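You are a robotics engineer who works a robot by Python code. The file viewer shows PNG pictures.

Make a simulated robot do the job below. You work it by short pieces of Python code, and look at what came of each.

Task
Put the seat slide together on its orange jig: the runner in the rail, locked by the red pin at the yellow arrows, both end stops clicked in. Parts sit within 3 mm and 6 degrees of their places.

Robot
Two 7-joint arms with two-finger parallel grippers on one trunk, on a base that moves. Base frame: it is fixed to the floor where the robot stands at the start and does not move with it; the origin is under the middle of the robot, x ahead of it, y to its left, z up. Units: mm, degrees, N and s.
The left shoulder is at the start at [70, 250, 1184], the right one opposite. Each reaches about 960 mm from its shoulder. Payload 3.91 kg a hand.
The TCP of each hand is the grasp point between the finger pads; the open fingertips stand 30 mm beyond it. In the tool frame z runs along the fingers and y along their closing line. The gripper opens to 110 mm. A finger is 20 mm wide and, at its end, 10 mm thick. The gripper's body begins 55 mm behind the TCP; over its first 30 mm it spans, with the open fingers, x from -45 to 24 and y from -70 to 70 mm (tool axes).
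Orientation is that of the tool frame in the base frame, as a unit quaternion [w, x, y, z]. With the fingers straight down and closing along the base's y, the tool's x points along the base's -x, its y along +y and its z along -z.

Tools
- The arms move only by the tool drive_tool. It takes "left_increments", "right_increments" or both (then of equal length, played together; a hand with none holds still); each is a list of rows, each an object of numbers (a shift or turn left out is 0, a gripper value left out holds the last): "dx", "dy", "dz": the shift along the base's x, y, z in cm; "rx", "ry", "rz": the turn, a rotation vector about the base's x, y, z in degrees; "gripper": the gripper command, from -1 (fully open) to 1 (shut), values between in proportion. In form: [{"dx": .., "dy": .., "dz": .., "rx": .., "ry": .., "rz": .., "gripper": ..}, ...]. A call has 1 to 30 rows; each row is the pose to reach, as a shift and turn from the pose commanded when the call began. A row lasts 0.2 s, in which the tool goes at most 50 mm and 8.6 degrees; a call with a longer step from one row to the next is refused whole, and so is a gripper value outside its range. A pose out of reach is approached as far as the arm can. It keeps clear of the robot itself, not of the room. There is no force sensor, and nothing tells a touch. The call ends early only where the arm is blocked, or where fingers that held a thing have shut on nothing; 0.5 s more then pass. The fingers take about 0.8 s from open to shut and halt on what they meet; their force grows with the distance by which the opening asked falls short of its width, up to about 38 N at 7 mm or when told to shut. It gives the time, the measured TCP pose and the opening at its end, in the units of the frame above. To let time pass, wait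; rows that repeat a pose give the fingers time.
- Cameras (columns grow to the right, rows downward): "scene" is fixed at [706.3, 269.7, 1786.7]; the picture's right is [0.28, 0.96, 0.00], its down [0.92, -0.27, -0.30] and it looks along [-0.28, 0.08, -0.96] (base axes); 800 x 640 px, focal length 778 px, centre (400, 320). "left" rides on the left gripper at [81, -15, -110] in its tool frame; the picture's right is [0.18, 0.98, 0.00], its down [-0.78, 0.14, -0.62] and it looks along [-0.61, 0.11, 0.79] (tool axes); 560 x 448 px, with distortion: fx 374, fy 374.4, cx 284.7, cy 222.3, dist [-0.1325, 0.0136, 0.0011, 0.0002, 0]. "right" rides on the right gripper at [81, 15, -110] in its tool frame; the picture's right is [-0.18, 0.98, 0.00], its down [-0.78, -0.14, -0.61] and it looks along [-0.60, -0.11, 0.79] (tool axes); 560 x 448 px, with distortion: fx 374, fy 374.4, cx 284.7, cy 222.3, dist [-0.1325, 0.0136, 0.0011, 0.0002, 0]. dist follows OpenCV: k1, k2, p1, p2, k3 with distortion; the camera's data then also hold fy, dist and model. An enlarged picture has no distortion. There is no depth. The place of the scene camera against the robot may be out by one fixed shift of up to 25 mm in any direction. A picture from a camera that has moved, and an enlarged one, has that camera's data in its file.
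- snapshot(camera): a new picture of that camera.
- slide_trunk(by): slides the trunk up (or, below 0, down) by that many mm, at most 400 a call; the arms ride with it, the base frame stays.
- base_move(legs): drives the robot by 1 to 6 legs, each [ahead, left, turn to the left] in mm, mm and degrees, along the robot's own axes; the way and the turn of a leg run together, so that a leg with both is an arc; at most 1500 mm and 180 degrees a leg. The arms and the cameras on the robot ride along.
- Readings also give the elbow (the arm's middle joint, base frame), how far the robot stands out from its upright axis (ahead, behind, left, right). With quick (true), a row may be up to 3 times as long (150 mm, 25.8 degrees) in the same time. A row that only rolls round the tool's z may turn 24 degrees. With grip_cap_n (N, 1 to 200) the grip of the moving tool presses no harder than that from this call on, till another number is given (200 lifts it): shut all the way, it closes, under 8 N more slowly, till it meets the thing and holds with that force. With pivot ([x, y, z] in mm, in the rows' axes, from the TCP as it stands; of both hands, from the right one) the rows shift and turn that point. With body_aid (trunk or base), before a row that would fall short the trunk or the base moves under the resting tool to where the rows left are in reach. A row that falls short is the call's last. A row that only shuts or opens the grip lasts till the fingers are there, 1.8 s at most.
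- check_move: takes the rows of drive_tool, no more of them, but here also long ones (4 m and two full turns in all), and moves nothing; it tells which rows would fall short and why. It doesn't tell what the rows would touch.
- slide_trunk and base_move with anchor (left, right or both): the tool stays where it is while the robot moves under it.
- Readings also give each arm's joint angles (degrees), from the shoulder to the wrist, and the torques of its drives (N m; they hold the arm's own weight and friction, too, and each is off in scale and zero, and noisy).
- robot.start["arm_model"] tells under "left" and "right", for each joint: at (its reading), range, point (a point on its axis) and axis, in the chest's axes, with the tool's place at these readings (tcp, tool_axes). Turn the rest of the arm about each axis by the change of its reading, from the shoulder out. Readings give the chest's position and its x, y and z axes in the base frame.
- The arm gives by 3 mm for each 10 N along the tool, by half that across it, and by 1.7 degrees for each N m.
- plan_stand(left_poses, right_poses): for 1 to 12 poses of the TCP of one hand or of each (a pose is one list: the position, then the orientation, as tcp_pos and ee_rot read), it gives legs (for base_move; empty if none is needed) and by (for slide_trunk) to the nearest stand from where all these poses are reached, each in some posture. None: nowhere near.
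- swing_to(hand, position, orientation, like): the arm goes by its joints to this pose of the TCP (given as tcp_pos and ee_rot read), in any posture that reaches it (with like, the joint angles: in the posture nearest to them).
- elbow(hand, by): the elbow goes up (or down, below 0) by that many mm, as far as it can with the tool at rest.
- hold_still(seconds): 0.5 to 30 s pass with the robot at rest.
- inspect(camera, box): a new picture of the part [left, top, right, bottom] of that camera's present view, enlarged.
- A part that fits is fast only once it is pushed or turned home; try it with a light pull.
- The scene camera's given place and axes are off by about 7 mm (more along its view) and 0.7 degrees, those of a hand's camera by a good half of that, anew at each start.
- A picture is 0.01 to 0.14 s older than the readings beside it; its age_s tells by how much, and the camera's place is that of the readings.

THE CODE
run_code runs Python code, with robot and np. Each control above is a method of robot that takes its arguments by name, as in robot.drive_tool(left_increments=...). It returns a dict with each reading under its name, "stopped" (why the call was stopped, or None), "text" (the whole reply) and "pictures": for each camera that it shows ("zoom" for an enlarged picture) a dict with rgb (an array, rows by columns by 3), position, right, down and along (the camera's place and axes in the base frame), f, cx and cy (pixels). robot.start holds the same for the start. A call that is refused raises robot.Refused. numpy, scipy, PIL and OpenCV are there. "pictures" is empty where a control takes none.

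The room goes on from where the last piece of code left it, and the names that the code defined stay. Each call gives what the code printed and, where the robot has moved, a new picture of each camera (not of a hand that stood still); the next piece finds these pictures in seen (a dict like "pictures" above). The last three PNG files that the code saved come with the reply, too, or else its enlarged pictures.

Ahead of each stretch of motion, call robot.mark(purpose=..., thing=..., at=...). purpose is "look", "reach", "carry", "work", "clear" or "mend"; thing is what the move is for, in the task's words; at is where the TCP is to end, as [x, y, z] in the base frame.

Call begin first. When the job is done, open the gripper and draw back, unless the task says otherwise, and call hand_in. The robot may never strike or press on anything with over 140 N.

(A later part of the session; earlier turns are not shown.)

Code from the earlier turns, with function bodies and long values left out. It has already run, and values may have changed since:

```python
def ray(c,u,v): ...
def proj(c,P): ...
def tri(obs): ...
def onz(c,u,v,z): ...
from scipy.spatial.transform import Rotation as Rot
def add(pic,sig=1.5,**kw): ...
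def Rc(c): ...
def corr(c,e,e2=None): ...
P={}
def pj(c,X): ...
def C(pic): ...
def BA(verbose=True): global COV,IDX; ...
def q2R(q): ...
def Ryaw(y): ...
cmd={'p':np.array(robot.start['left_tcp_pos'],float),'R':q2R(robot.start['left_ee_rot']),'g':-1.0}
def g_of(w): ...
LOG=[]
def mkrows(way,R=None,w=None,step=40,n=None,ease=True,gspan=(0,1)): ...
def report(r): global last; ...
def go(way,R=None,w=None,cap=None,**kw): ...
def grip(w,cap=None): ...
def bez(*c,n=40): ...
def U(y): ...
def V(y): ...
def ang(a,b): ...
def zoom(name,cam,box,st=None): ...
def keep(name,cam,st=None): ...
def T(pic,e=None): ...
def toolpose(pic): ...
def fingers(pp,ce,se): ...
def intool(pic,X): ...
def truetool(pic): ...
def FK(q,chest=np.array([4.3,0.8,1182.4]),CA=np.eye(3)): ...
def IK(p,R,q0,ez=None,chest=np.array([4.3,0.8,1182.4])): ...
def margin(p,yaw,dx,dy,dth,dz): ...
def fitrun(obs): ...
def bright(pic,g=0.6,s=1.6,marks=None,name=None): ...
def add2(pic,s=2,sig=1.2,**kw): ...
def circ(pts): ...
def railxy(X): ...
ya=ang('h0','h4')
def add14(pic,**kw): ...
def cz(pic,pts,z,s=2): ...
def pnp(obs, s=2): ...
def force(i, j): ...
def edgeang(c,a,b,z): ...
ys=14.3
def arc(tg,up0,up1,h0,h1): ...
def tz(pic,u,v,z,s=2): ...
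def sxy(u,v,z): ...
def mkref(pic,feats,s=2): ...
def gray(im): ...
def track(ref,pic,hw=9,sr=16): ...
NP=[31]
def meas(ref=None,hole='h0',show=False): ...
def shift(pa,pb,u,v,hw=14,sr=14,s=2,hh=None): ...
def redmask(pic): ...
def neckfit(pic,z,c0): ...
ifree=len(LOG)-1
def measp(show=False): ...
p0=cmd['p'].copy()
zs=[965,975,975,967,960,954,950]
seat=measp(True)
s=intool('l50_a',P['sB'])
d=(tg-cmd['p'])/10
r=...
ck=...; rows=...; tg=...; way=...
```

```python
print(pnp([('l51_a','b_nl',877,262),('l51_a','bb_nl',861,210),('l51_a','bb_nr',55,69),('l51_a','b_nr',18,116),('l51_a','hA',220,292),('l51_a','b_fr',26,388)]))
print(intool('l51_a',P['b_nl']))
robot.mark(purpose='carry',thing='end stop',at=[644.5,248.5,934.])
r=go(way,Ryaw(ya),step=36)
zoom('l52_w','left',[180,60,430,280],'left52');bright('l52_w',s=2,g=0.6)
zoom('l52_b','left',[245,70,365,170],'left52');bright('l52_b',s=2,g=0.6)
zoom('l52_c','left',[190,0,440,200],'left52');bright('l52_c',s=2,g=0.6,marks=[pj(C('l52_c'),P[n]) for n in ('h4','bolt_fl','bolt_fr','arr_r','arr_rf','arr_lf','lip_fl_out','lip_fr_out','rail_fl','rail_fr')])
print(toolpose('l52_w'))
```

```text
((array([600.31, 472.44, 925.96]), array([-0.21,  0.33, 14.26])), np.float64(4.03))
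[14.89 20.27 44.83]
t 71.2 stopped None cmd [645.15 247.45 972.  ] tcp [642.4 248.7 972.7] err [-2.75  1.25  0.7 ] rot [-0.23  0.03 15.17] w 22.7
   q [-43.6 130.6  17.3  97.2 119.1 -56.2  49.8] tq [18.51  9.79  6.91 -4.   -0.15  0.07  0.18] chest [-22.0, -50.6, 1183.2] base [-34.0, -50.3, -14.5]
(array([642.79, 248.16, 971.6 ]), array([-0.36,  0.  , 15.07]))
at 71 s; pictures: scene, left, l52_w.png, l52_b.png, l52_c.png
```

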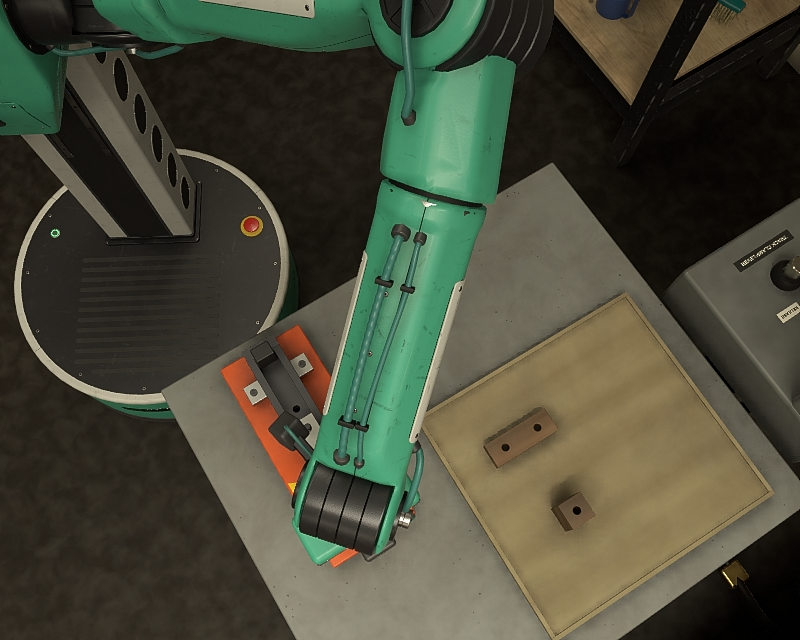

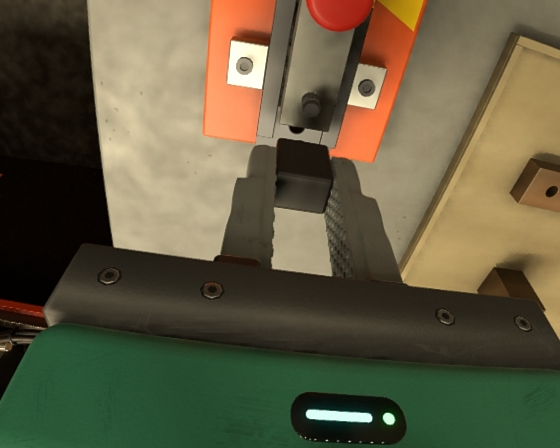

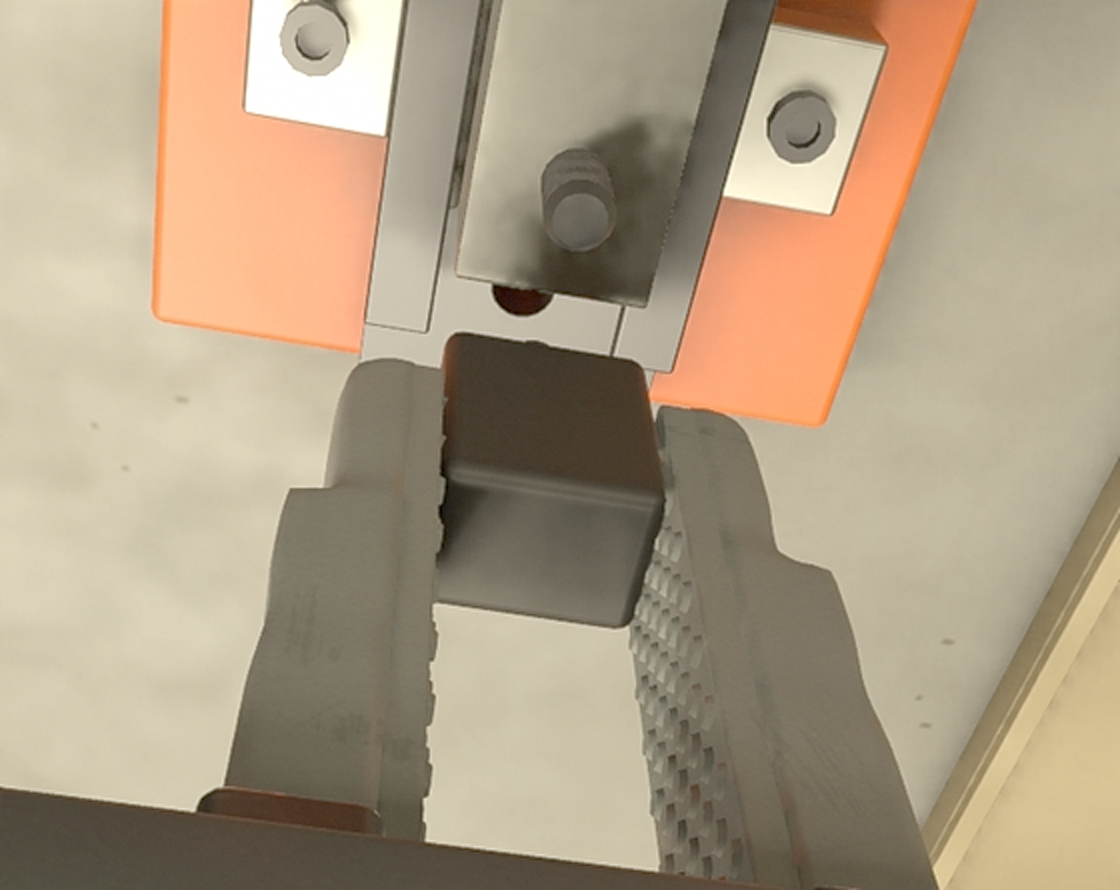

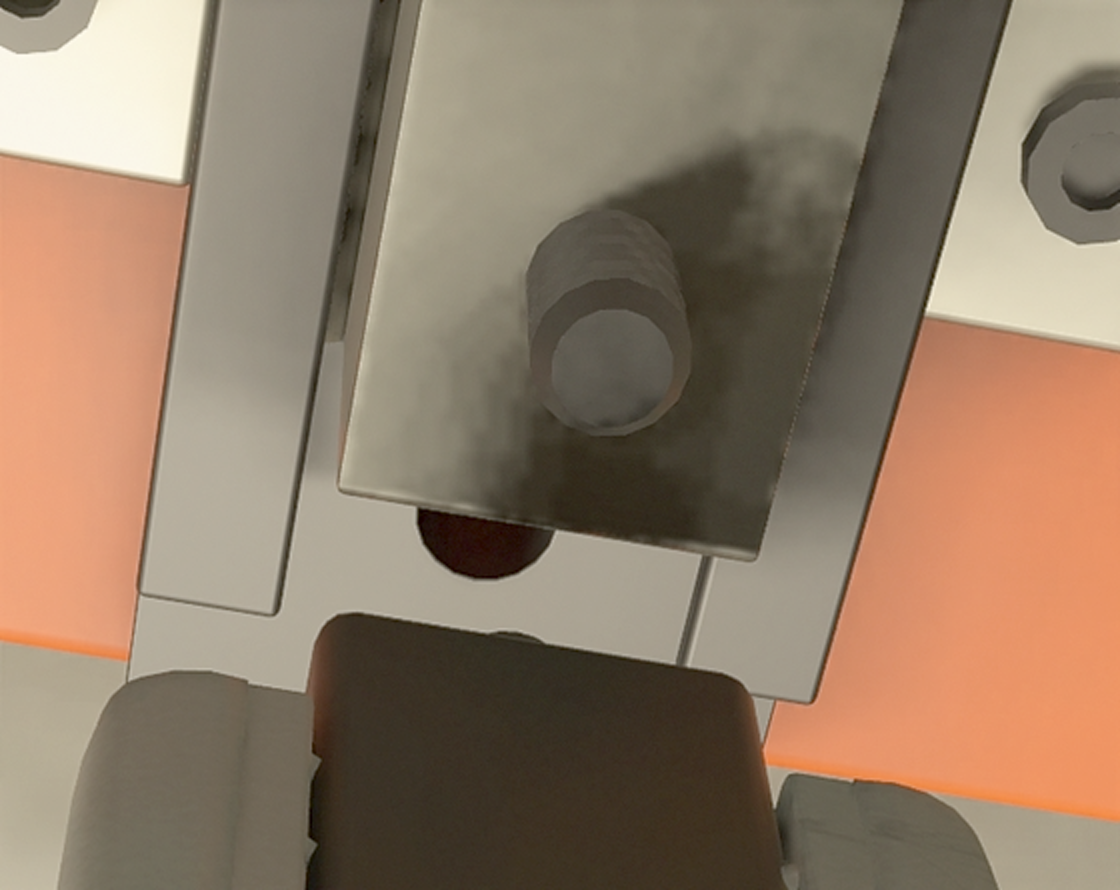

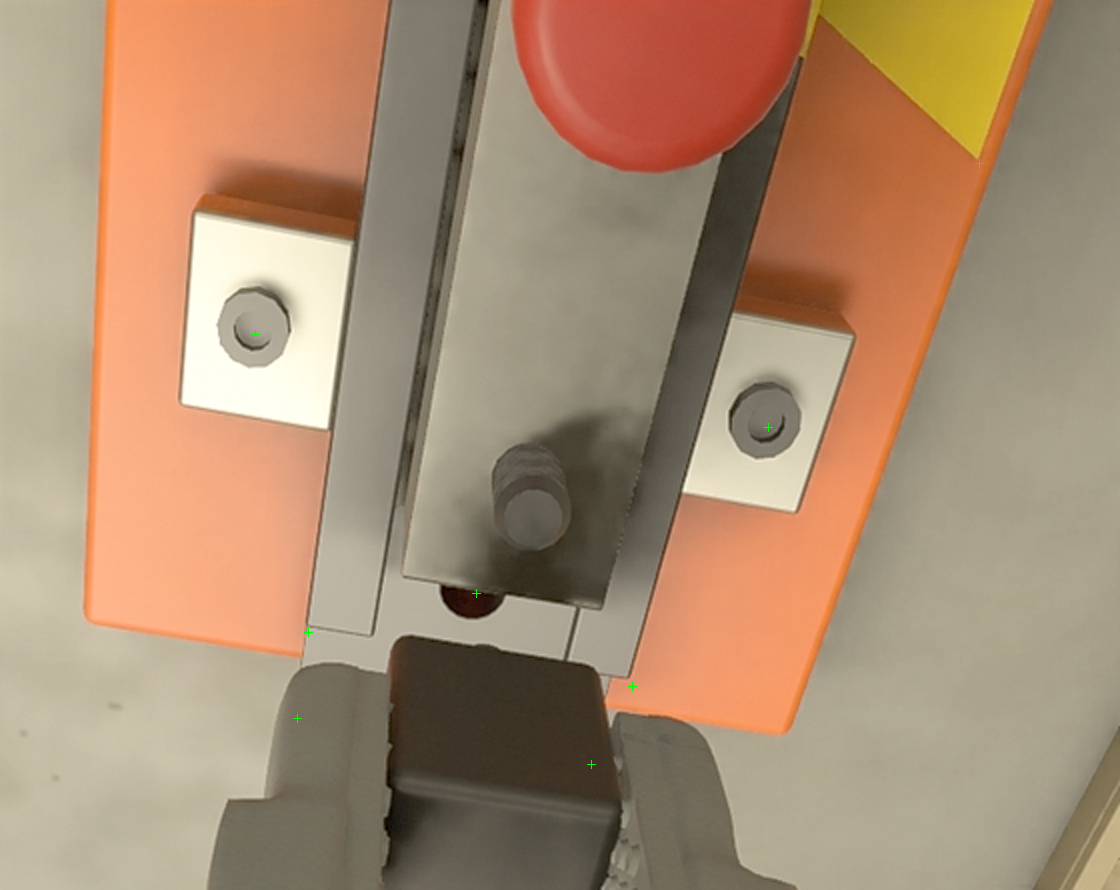

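```python
print(pnp([('l52_b','lip_fr_out',137,594),('l52_b','lip_fr_in',279,616),('l52_b','lip_fl_out',816,704),('l52_c','bolt_fr',252.5,328),('l52_c','bolt_fl',766,422),('l52_c','arr_lf',978,159)]))
h=intool('l52_b',P['h4']);print('h4',h,cz('l52_b',((416,512),(420,537),(436,562),(460,576),(486,580),(513,574),(537,558),(552,533)),h[2]))
print('A peg',tz('l23_b',503,603,55.5),'A edge',tz('l23_b',352,585,44.5),tz('l23_b',715,641,44.5))
for zb in (43,43.7): print('B peg',tz('l52_b',513,631.5,zb+10),'B edge',tz('l52_b',358,613,zb-1),tz('l52_b',722,672,zb-1))
REFF=mkref('l52_w',[(243,110,884.5),(386,136,884.5),(832,215,884.5),(887,43,884.5),(802,129,887.4),(153,318,874),(825,425,874)])
print(track(REFF,'l52_w'))
NP[0]=52
SB=np.array([0.0,0.15])
tg=cmd['p']-(h[0]-SB[0])*U(ya)+(h[1]-SB[1]-0.3)*V(ya);tg[2]=cmd['p'][2]-(h[2]-58.5)
Rn=Rot.from_euler('xyz',[0.2,0,0.1],degrees=True)*cmd['R']
print(tg)
robot.mark(purpose='carry',thing='end stop',at=[644.5,248.5,934.])
go([tg],Rn,n=4);ifree=len(LOG)-1
n=meas(REFF,'h4',True)
```

```text
((array([643.15, 248.55, 972.27]), array([-0.35, -0.02, 15.09])), np.float64(3.25))
h4 [-1.31  0.04 81.54] (array([-1.55, -0.12]), np.float64(4.495756377076313))
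A peg [ 4.42 -0.78 55.5 ] A edge [  8.99 -10.12  44.5 ] [ 9.22  9.6  44.5 ]
B peg [ 3.95 -0.17 53.  ] B edge [ 8.63 -9.7  42.  ] [ 8.68  9.91 42.  ]
B peg [ 3.63 -0.09 53.7 ] B edge [ 8.3  -9.65 42.7 ] [ 8.36 10.05 42.7 ]
((array([643.17, 248.49, 972.25]), array([-0.32, -0.01, 15.08])), 7, np.float64(0.7))
[646.52 247.39 948.96]
t 72.3 stopped None cmd [646.52 247.39 948.96] tcp [646.1 247.4 949.3] err [-0.42  0.01  0.34] rot [-0.02 -0.11 15.06] w 22.7
   q [-46.8 131.4  17.6  96.6 118.2 -53.7  50.6] tq [19.11  9.59  7.39 -3.7  -0.19  0.08  0.2 ] chest [-22.1, -50.8, 1183.1] base [-34.0, -50.3, -14.5]
   l53_w ((array([645.59, 246.54, 949.3 ]), array([ 0.14, -0.19, 15.15])), 7, np.float64(9.7)) hole in tool [ 0.7   1.97 58.58] force [-0. -0. -0.]
at 72 s; pictures: scene, left, l53_w.png
```

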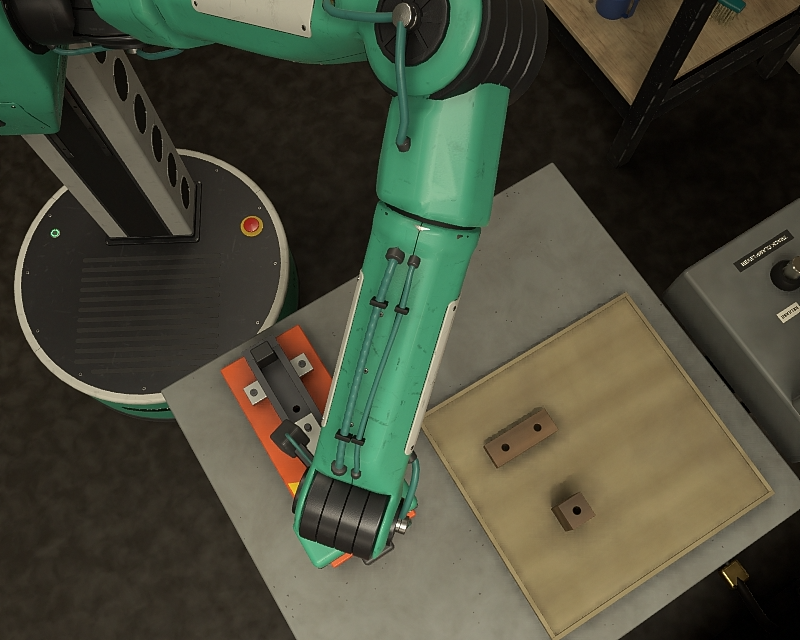

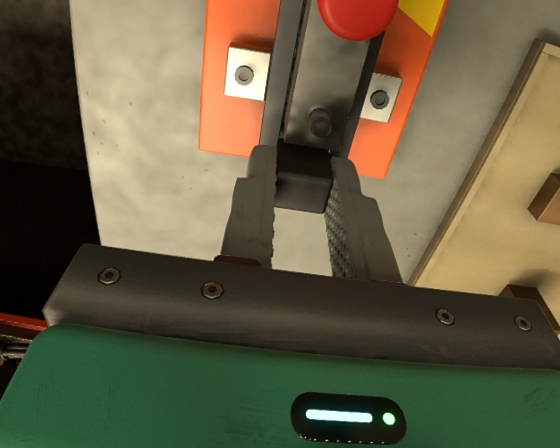

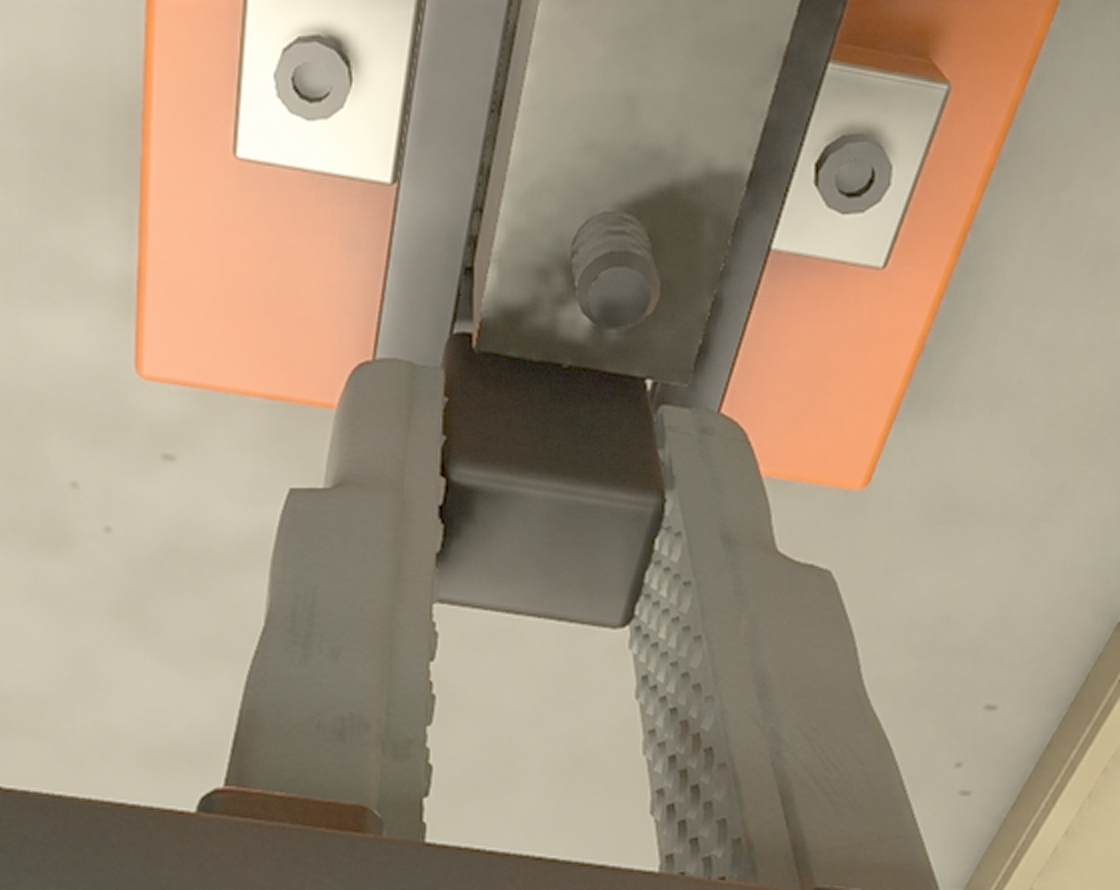

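```python
SB=np.array([0.1,0.3]);h=intool(n,P['h4'])
robot.mark(purpose='work',thing='end stop',at=[644.5,248.5,934.])
go([cmd['p']-0.8*(h[0]-SB[0])*U(ya)+0.9*(h[1]-SB[1])*V(ya)+[0,0,-2]],n=1);n=meas(REFF,'h4');h=intool(n,P['h4'])
if np.abs(h[:2]-SB).max()<0.85:
    tg=cmd['p']-0.5*(h[0]-SB[0])*U(ya)+0.5*(h[1]-SB[1])*V(ya);tg[2]=cmd['p'][2]-(h[2]-43.5)-5.5
    go([tg],n=5);n=meas(REFF,'h4',True)
```

```text
t 72.9 stopped None cmd [645.66 248.72 946.96] tcp [643.3 248.6 948.4] err [-2.36 -0.12  1.44] rot [-0.03 -0.23 15.06] w 22.7
   q [-46.8 131.1  17.4  96.8 118.  -53.5  50.6] tq [18.1  10.07  7.99 -4.01 -0.04 -0.06  0.09] chest [-22.4, -50.7, 1183.1] base [-34.0, -50.3, -14.5]
   l54_w ((array([644.14, 248.08, 947.81]), array([ 0.05, -0.18, 15.16])), 7, np.float64(10.3)) hole in tool [-0.31  0.19 57.08] force [-1.87  1.61  2.52]
t 74.2 stopped None cmd [645.87 248.72 927.88] tcp [644.5 248.6 934.9] err [-1.37 -0.12  7.02] rot [-0.11  0.02 15.17] w 22.7
   q [-49.  131.1  17.9  95.9 117.9 -52.4  50.1] tq [13.73  7.07  2.81 -3.86 -1.03  0.43  0.18] chest [-24.1, -50.7, 1183.3] base [-34.1, -50.3, -14.5]
   l55_w ((array([644.58, 248.33, 934.45]), array([-0.11,  0.09, 15.05])), 6, np.float64(5.6)) hole in tool [-0.06  0.21 43.73] force [-2.63 -4.07 11.92]
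at 74 s; pictures: scene, left, l55_w.png
```

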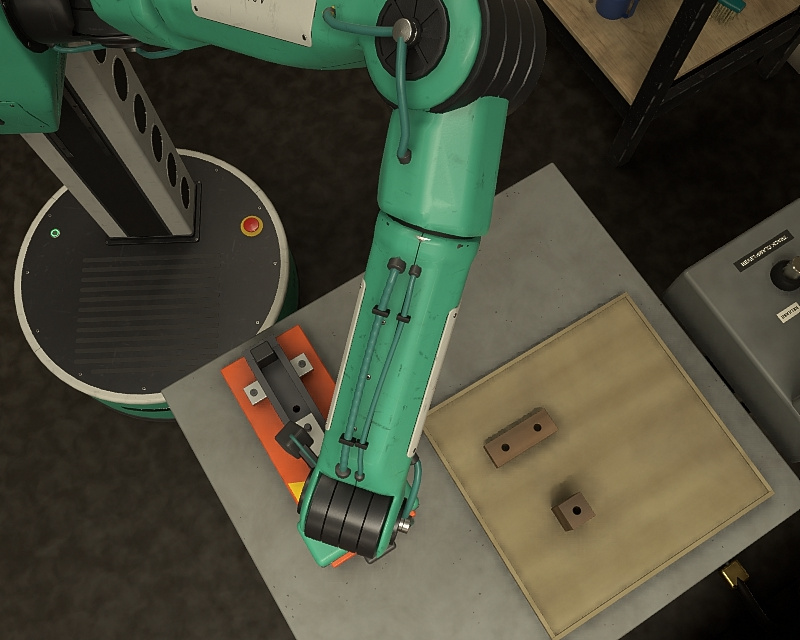

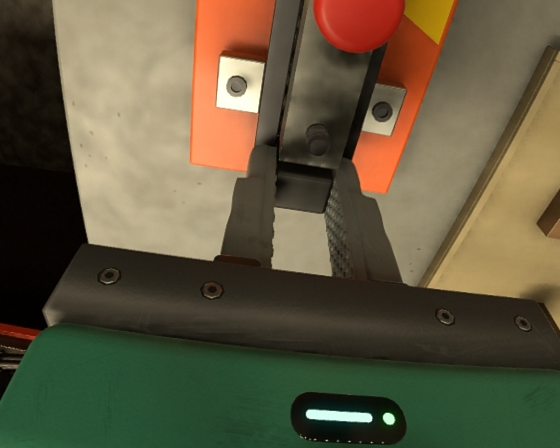

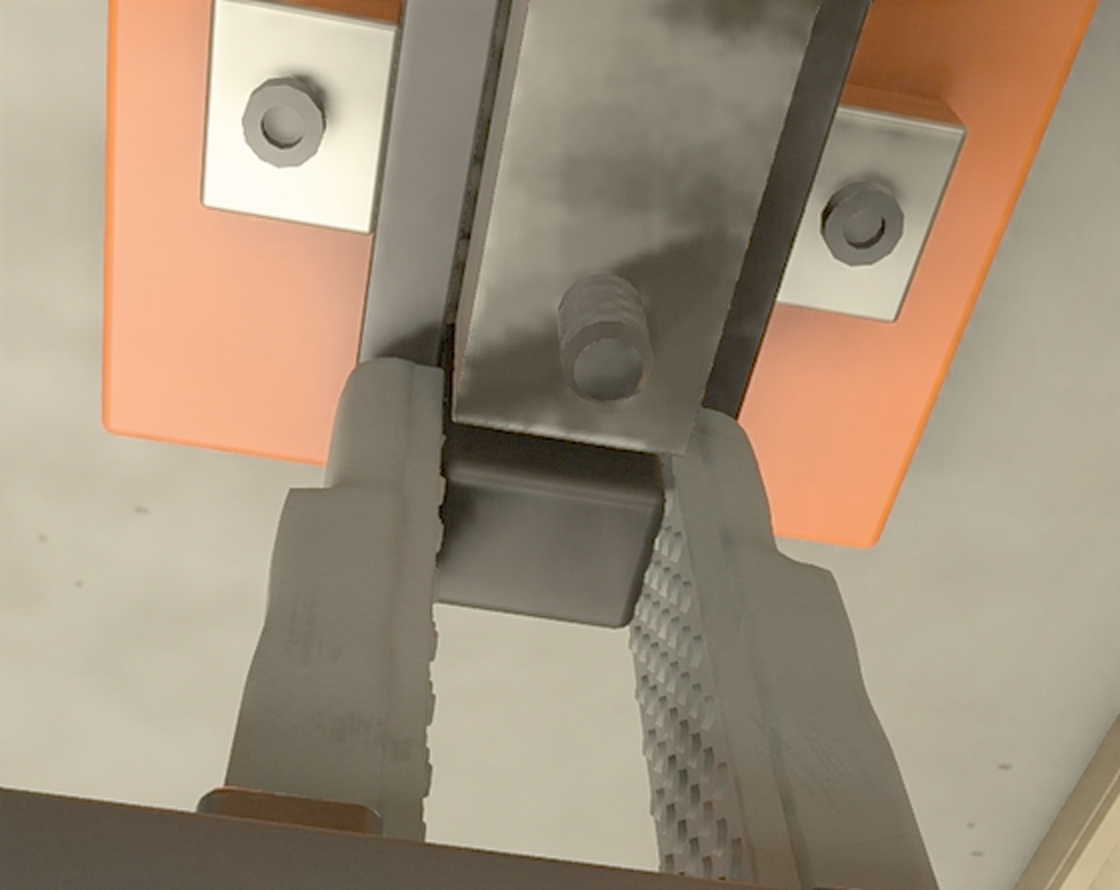

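```python
REFS=mkref('l55_w',[(200,205,884.5),(371,234,884.5),(895,322,884.5),(967,129,884.5),(863,228,887.4),(282,123,887.4),(103,430,874),(878,546,874)])
robot.mark(purpose='work',thing='end stop',at=[644.5,248.5,934.5])
for z in (934.8,935.8,936.5):
    tg=cmd['p'].copy();tg[2]=z;go([tg],n=3 if z<935 else 1);n=meas(REFS,'h4')
    if intool(n,P['h4'])[2]>44.2 or force(ifree,-1)[2]<-3: break
```

```text
t 75.0 stopped None cmd [645.87 248.72 934.8 ] tcp [644.6 248.6 934.9] err [-1.27 -0.12  0.1 ] rot [-0.11  0.02 15.17] w 22.7
   q [-48.7 131.   17.7  96.2 117.7 -52.4  50.4] tq [19.63  8.52  6.6  -4.86 -0.69 -0.17  0.17] chest [-22.1, -51.2, 1182.0] base [-34.0, -50.3, -14.5]
   l56_w ((array([644.6 , 248.31, 934.47]), array([-0.09,  0.11, 15.06])), 8, np.float64(1.9)) hole in tool [-0.07  0.21 43.74] force [-0.38 -3.38 -1.23]
t 75.3 stopped None cmd [645.87 248.72 935.8 ] tcp [644.5 248.6 934.9] err [-1.37 -0.12 -0.9 ] rot [-0.11  0.02 15.17] w 22.7
   q [-48.6 131.   17.7  96.3 117.7 -52.4  50.5] tq [20.86  8.58  6.97 -5.15 -0.75 -0.36  0.19] chest [-21.8, -51.1, 1182.1] base [-34.0, -50.3, -14.5]
   l57_w ((array([644.59, 248.32, 934.47]), array([-0.1 ,  0.11, 15.07])), 8, np.float64(1.6)) hole in tool [-0.07  0.21 43.74] force [ 0.37 -4.14 -4.16]
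at 75 s; pictures: scene, 216_zoom.png, 218_zoom.png
```

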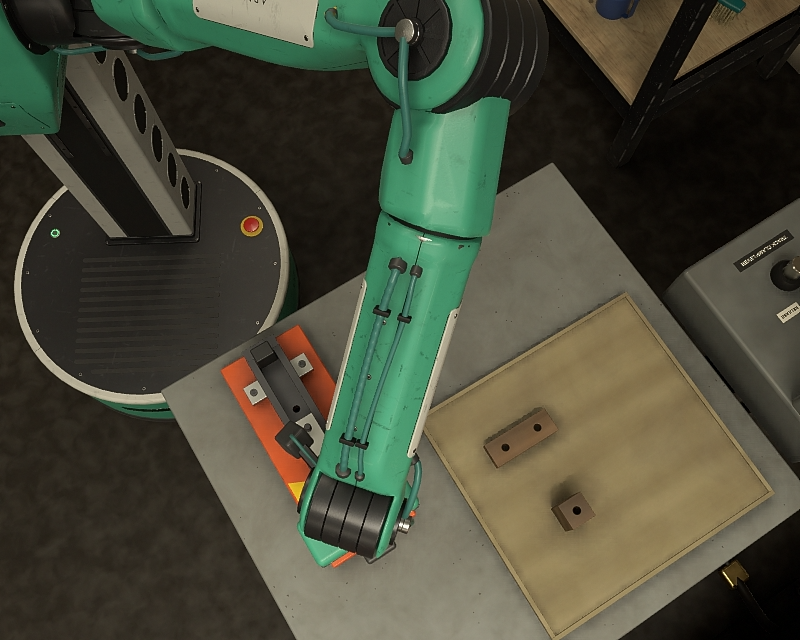

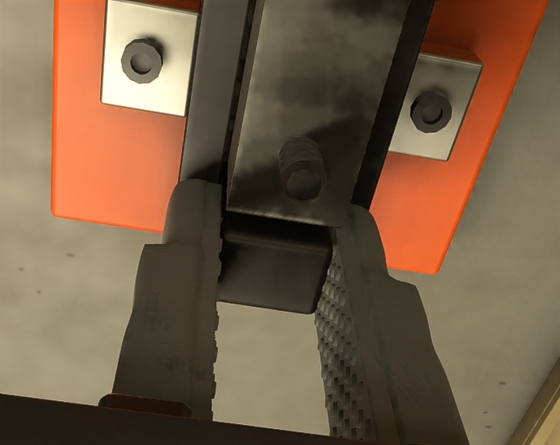

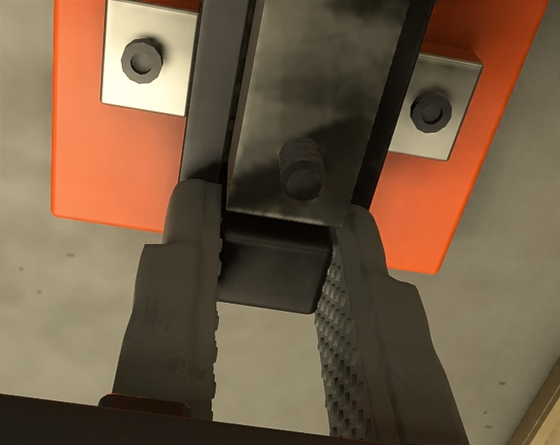

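```python
end=np.array([590.,410.,1080.])
robot.mark(purpose='clear',thing='end stop',at=end.tolist())
tg=cmd['p']+[0,-0.5,-1.2];d=(tg-cmd['p'])/10
r=robot.drive_tool(left_increments=[dict(dx=d[0],dy=d[1],dz=d[2]),dict(dx=d[0],dy=d[1],dz=d[2],gripper=g_of(50))]);cmd['p']=tg;cmd['g']=g_of(50);report(r)
meas(REFS,'h4',True)
way=bez(cmd['p']+[0,0,90],cmd['p']+[-5,20,140],end)
r=go(way,w=110,step=40)
zoom('sf_a','scene',[215,315,345,419]);bright('sf_a',s=1.4,g=0.6)
zoom('sf_b','scene',[265,405,415,555]);bright('sf_b',s=1.4,g=0.6)
```

```text
t 76.0 stopped None cmd [645.87 248.22 934.6 ] tcp [645.3 249.  935.9] err [-0.57  0.78  1.3 ] rot [ 0.23 -0.03 15.63] w 49.5
   q [-48.7 131.4  17.7  96.1 117.6 -52.4  51.2] tq [18.07 10.19  6.95 -3.81 -0.17  0.08  0.19] chest [-22.0, -50.8, 1182.3] base [-34.0, -50.2, -14.5]
   l58_w ((array([645.59, 248.01, 935.05]), array([ 0.28, -0.05, 15.55])), 7, np.float64(3.2)) hole in tool [ 0.92  0.48 44.33] force [-1.19  0.55  2.54]
t 78.3 stopped None cmd [ 590.  410. 1080.] tcp [ 587.8  411.4 1081.7] err [-2.2  1.4  1.7] rot [ 0.08 -0.24 15.4 ] w 109.5
   q [ -7.7 114.8  -2.3  96.5 113.4 -77.3  35.2] tq [10.43 20.52  9.39 -4.19 -0.03  0.05  0.2 ] chest [-23.2, -49.7, 1182.9] base [-34.0, -50.3, -14.5]
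at 78 s; pictures: scene, left, l58_w.png, sf_a.png, sf_b.png
```

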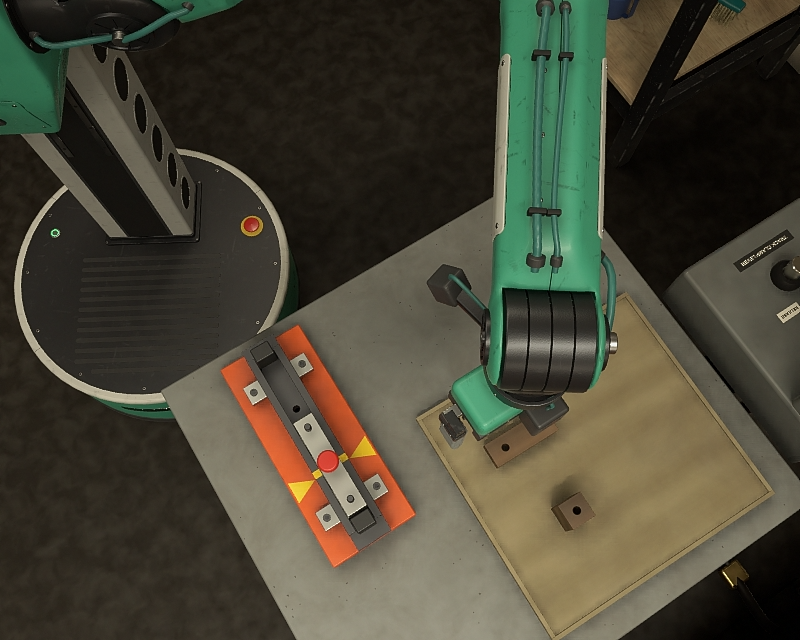

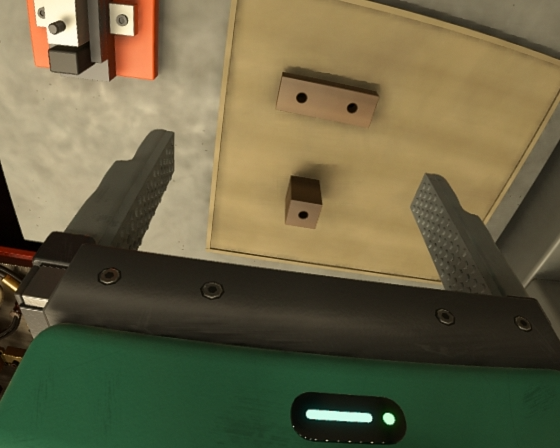

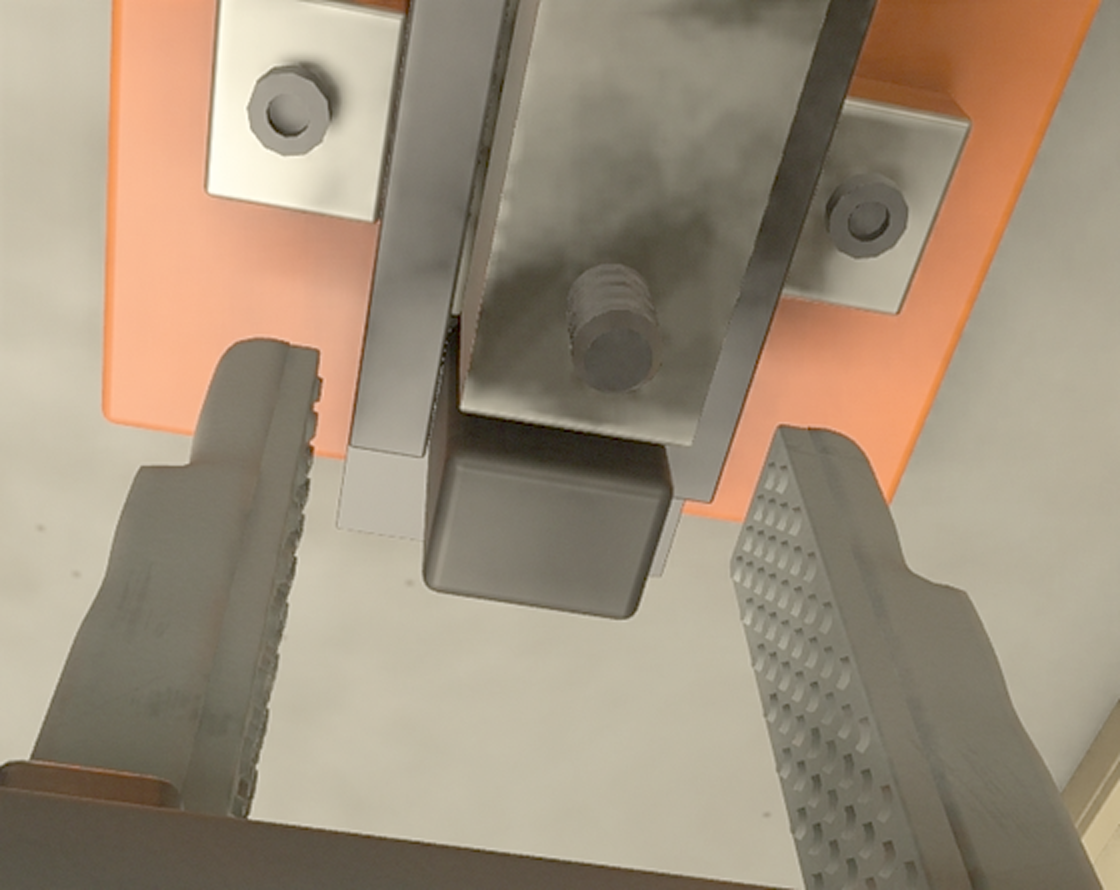

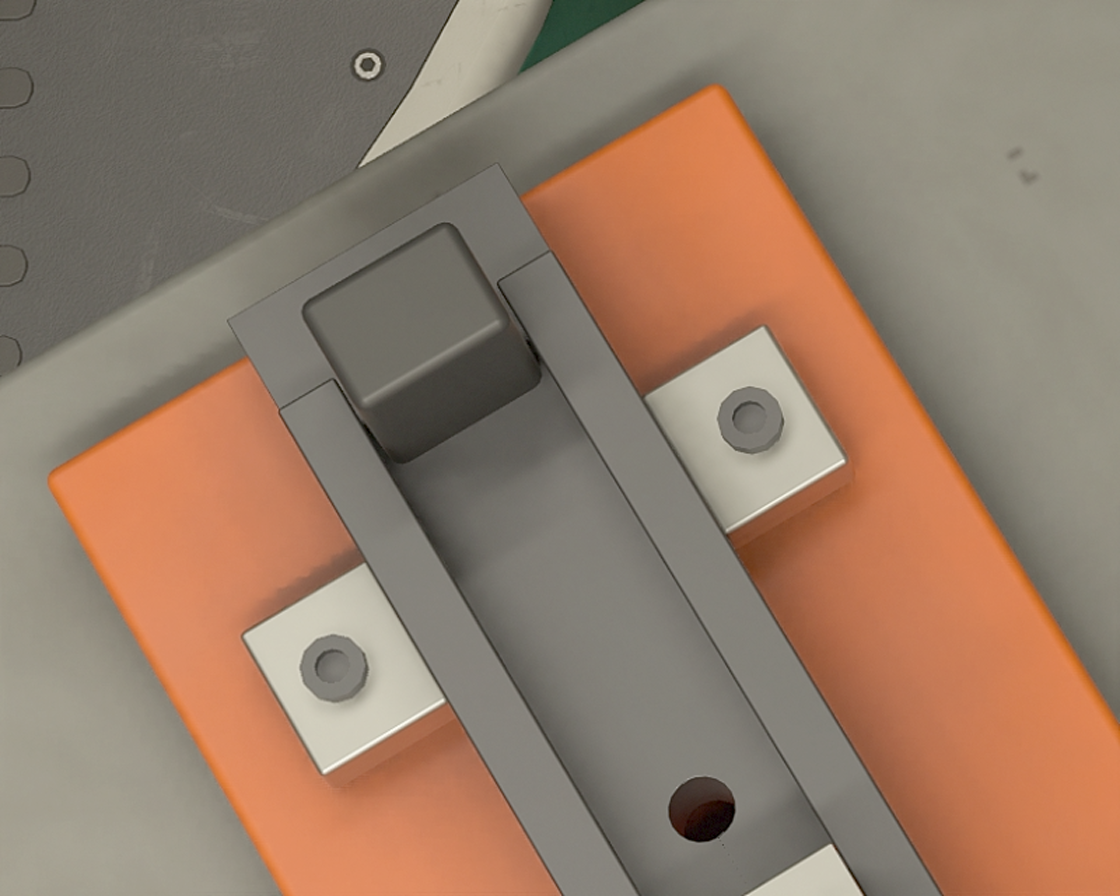

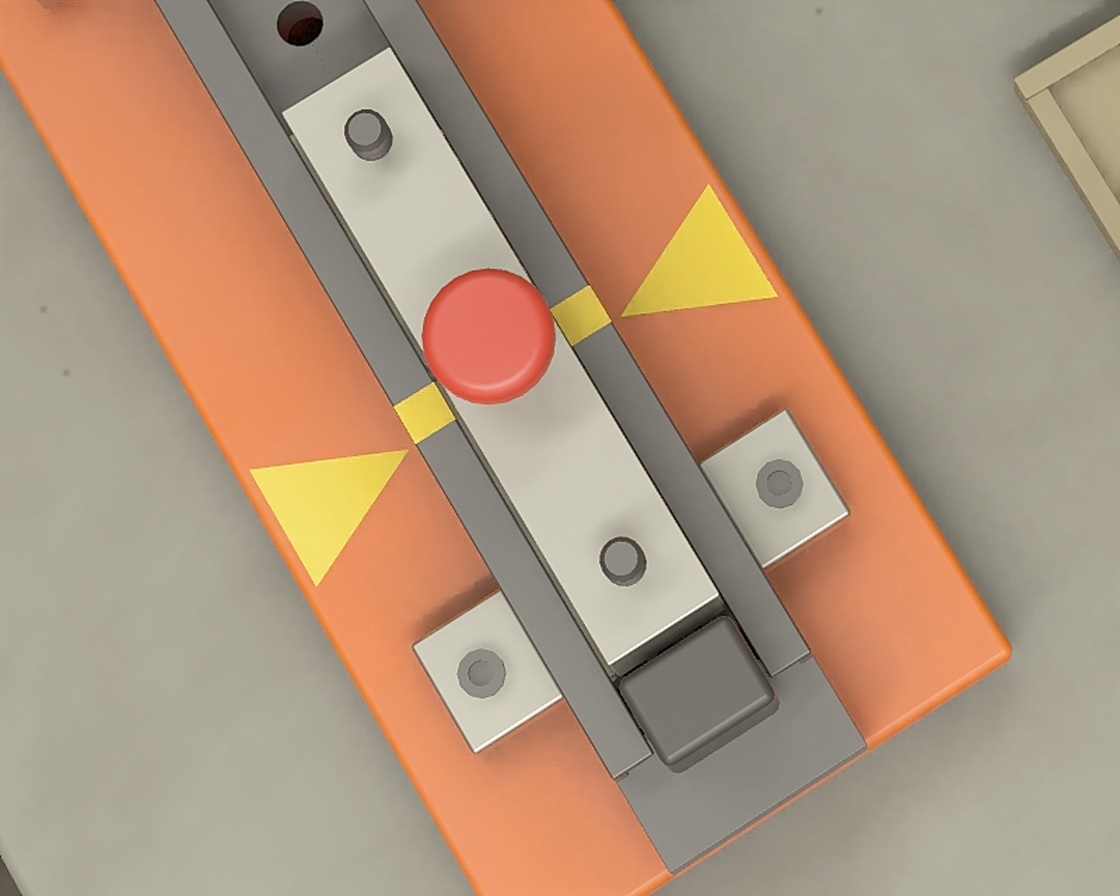

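```python
def sp(pic,u,v,z): return railxy(onz(C(pic),u/1.4-.14,v/1.4-.14,z))[:2]
cs=np.array([sp('sf_b',u,v,920.6) for u,v in ((282,113),(390,47),(610,665),(719,595))]);print('runner centre',cs.mean(0),'yaw',np.degrees(np.arctan2(*(cs[2:].mean(0)-cs[:2].mean(0))[::-1])))
print('pin',sp('sf_b',488.5,336,938.5))
print('near stop',sp('sf_a',405,314,921.5)-railxy(P['h0'])[:2],'far stop',sp('sf_b',697,690,921.5)-railxy(P['h4'])[:2])
```

```text
runner centre [-0.18  0.67] yaw 0.020627964442445614
pin [-0.41  0.74]
near stop [-0.41  0.13] far stop [-0.11  0.06]
at 78 s; pictures: none, as the robot has not moved
```

Request:
hand_in()

```text
Handed in.
```

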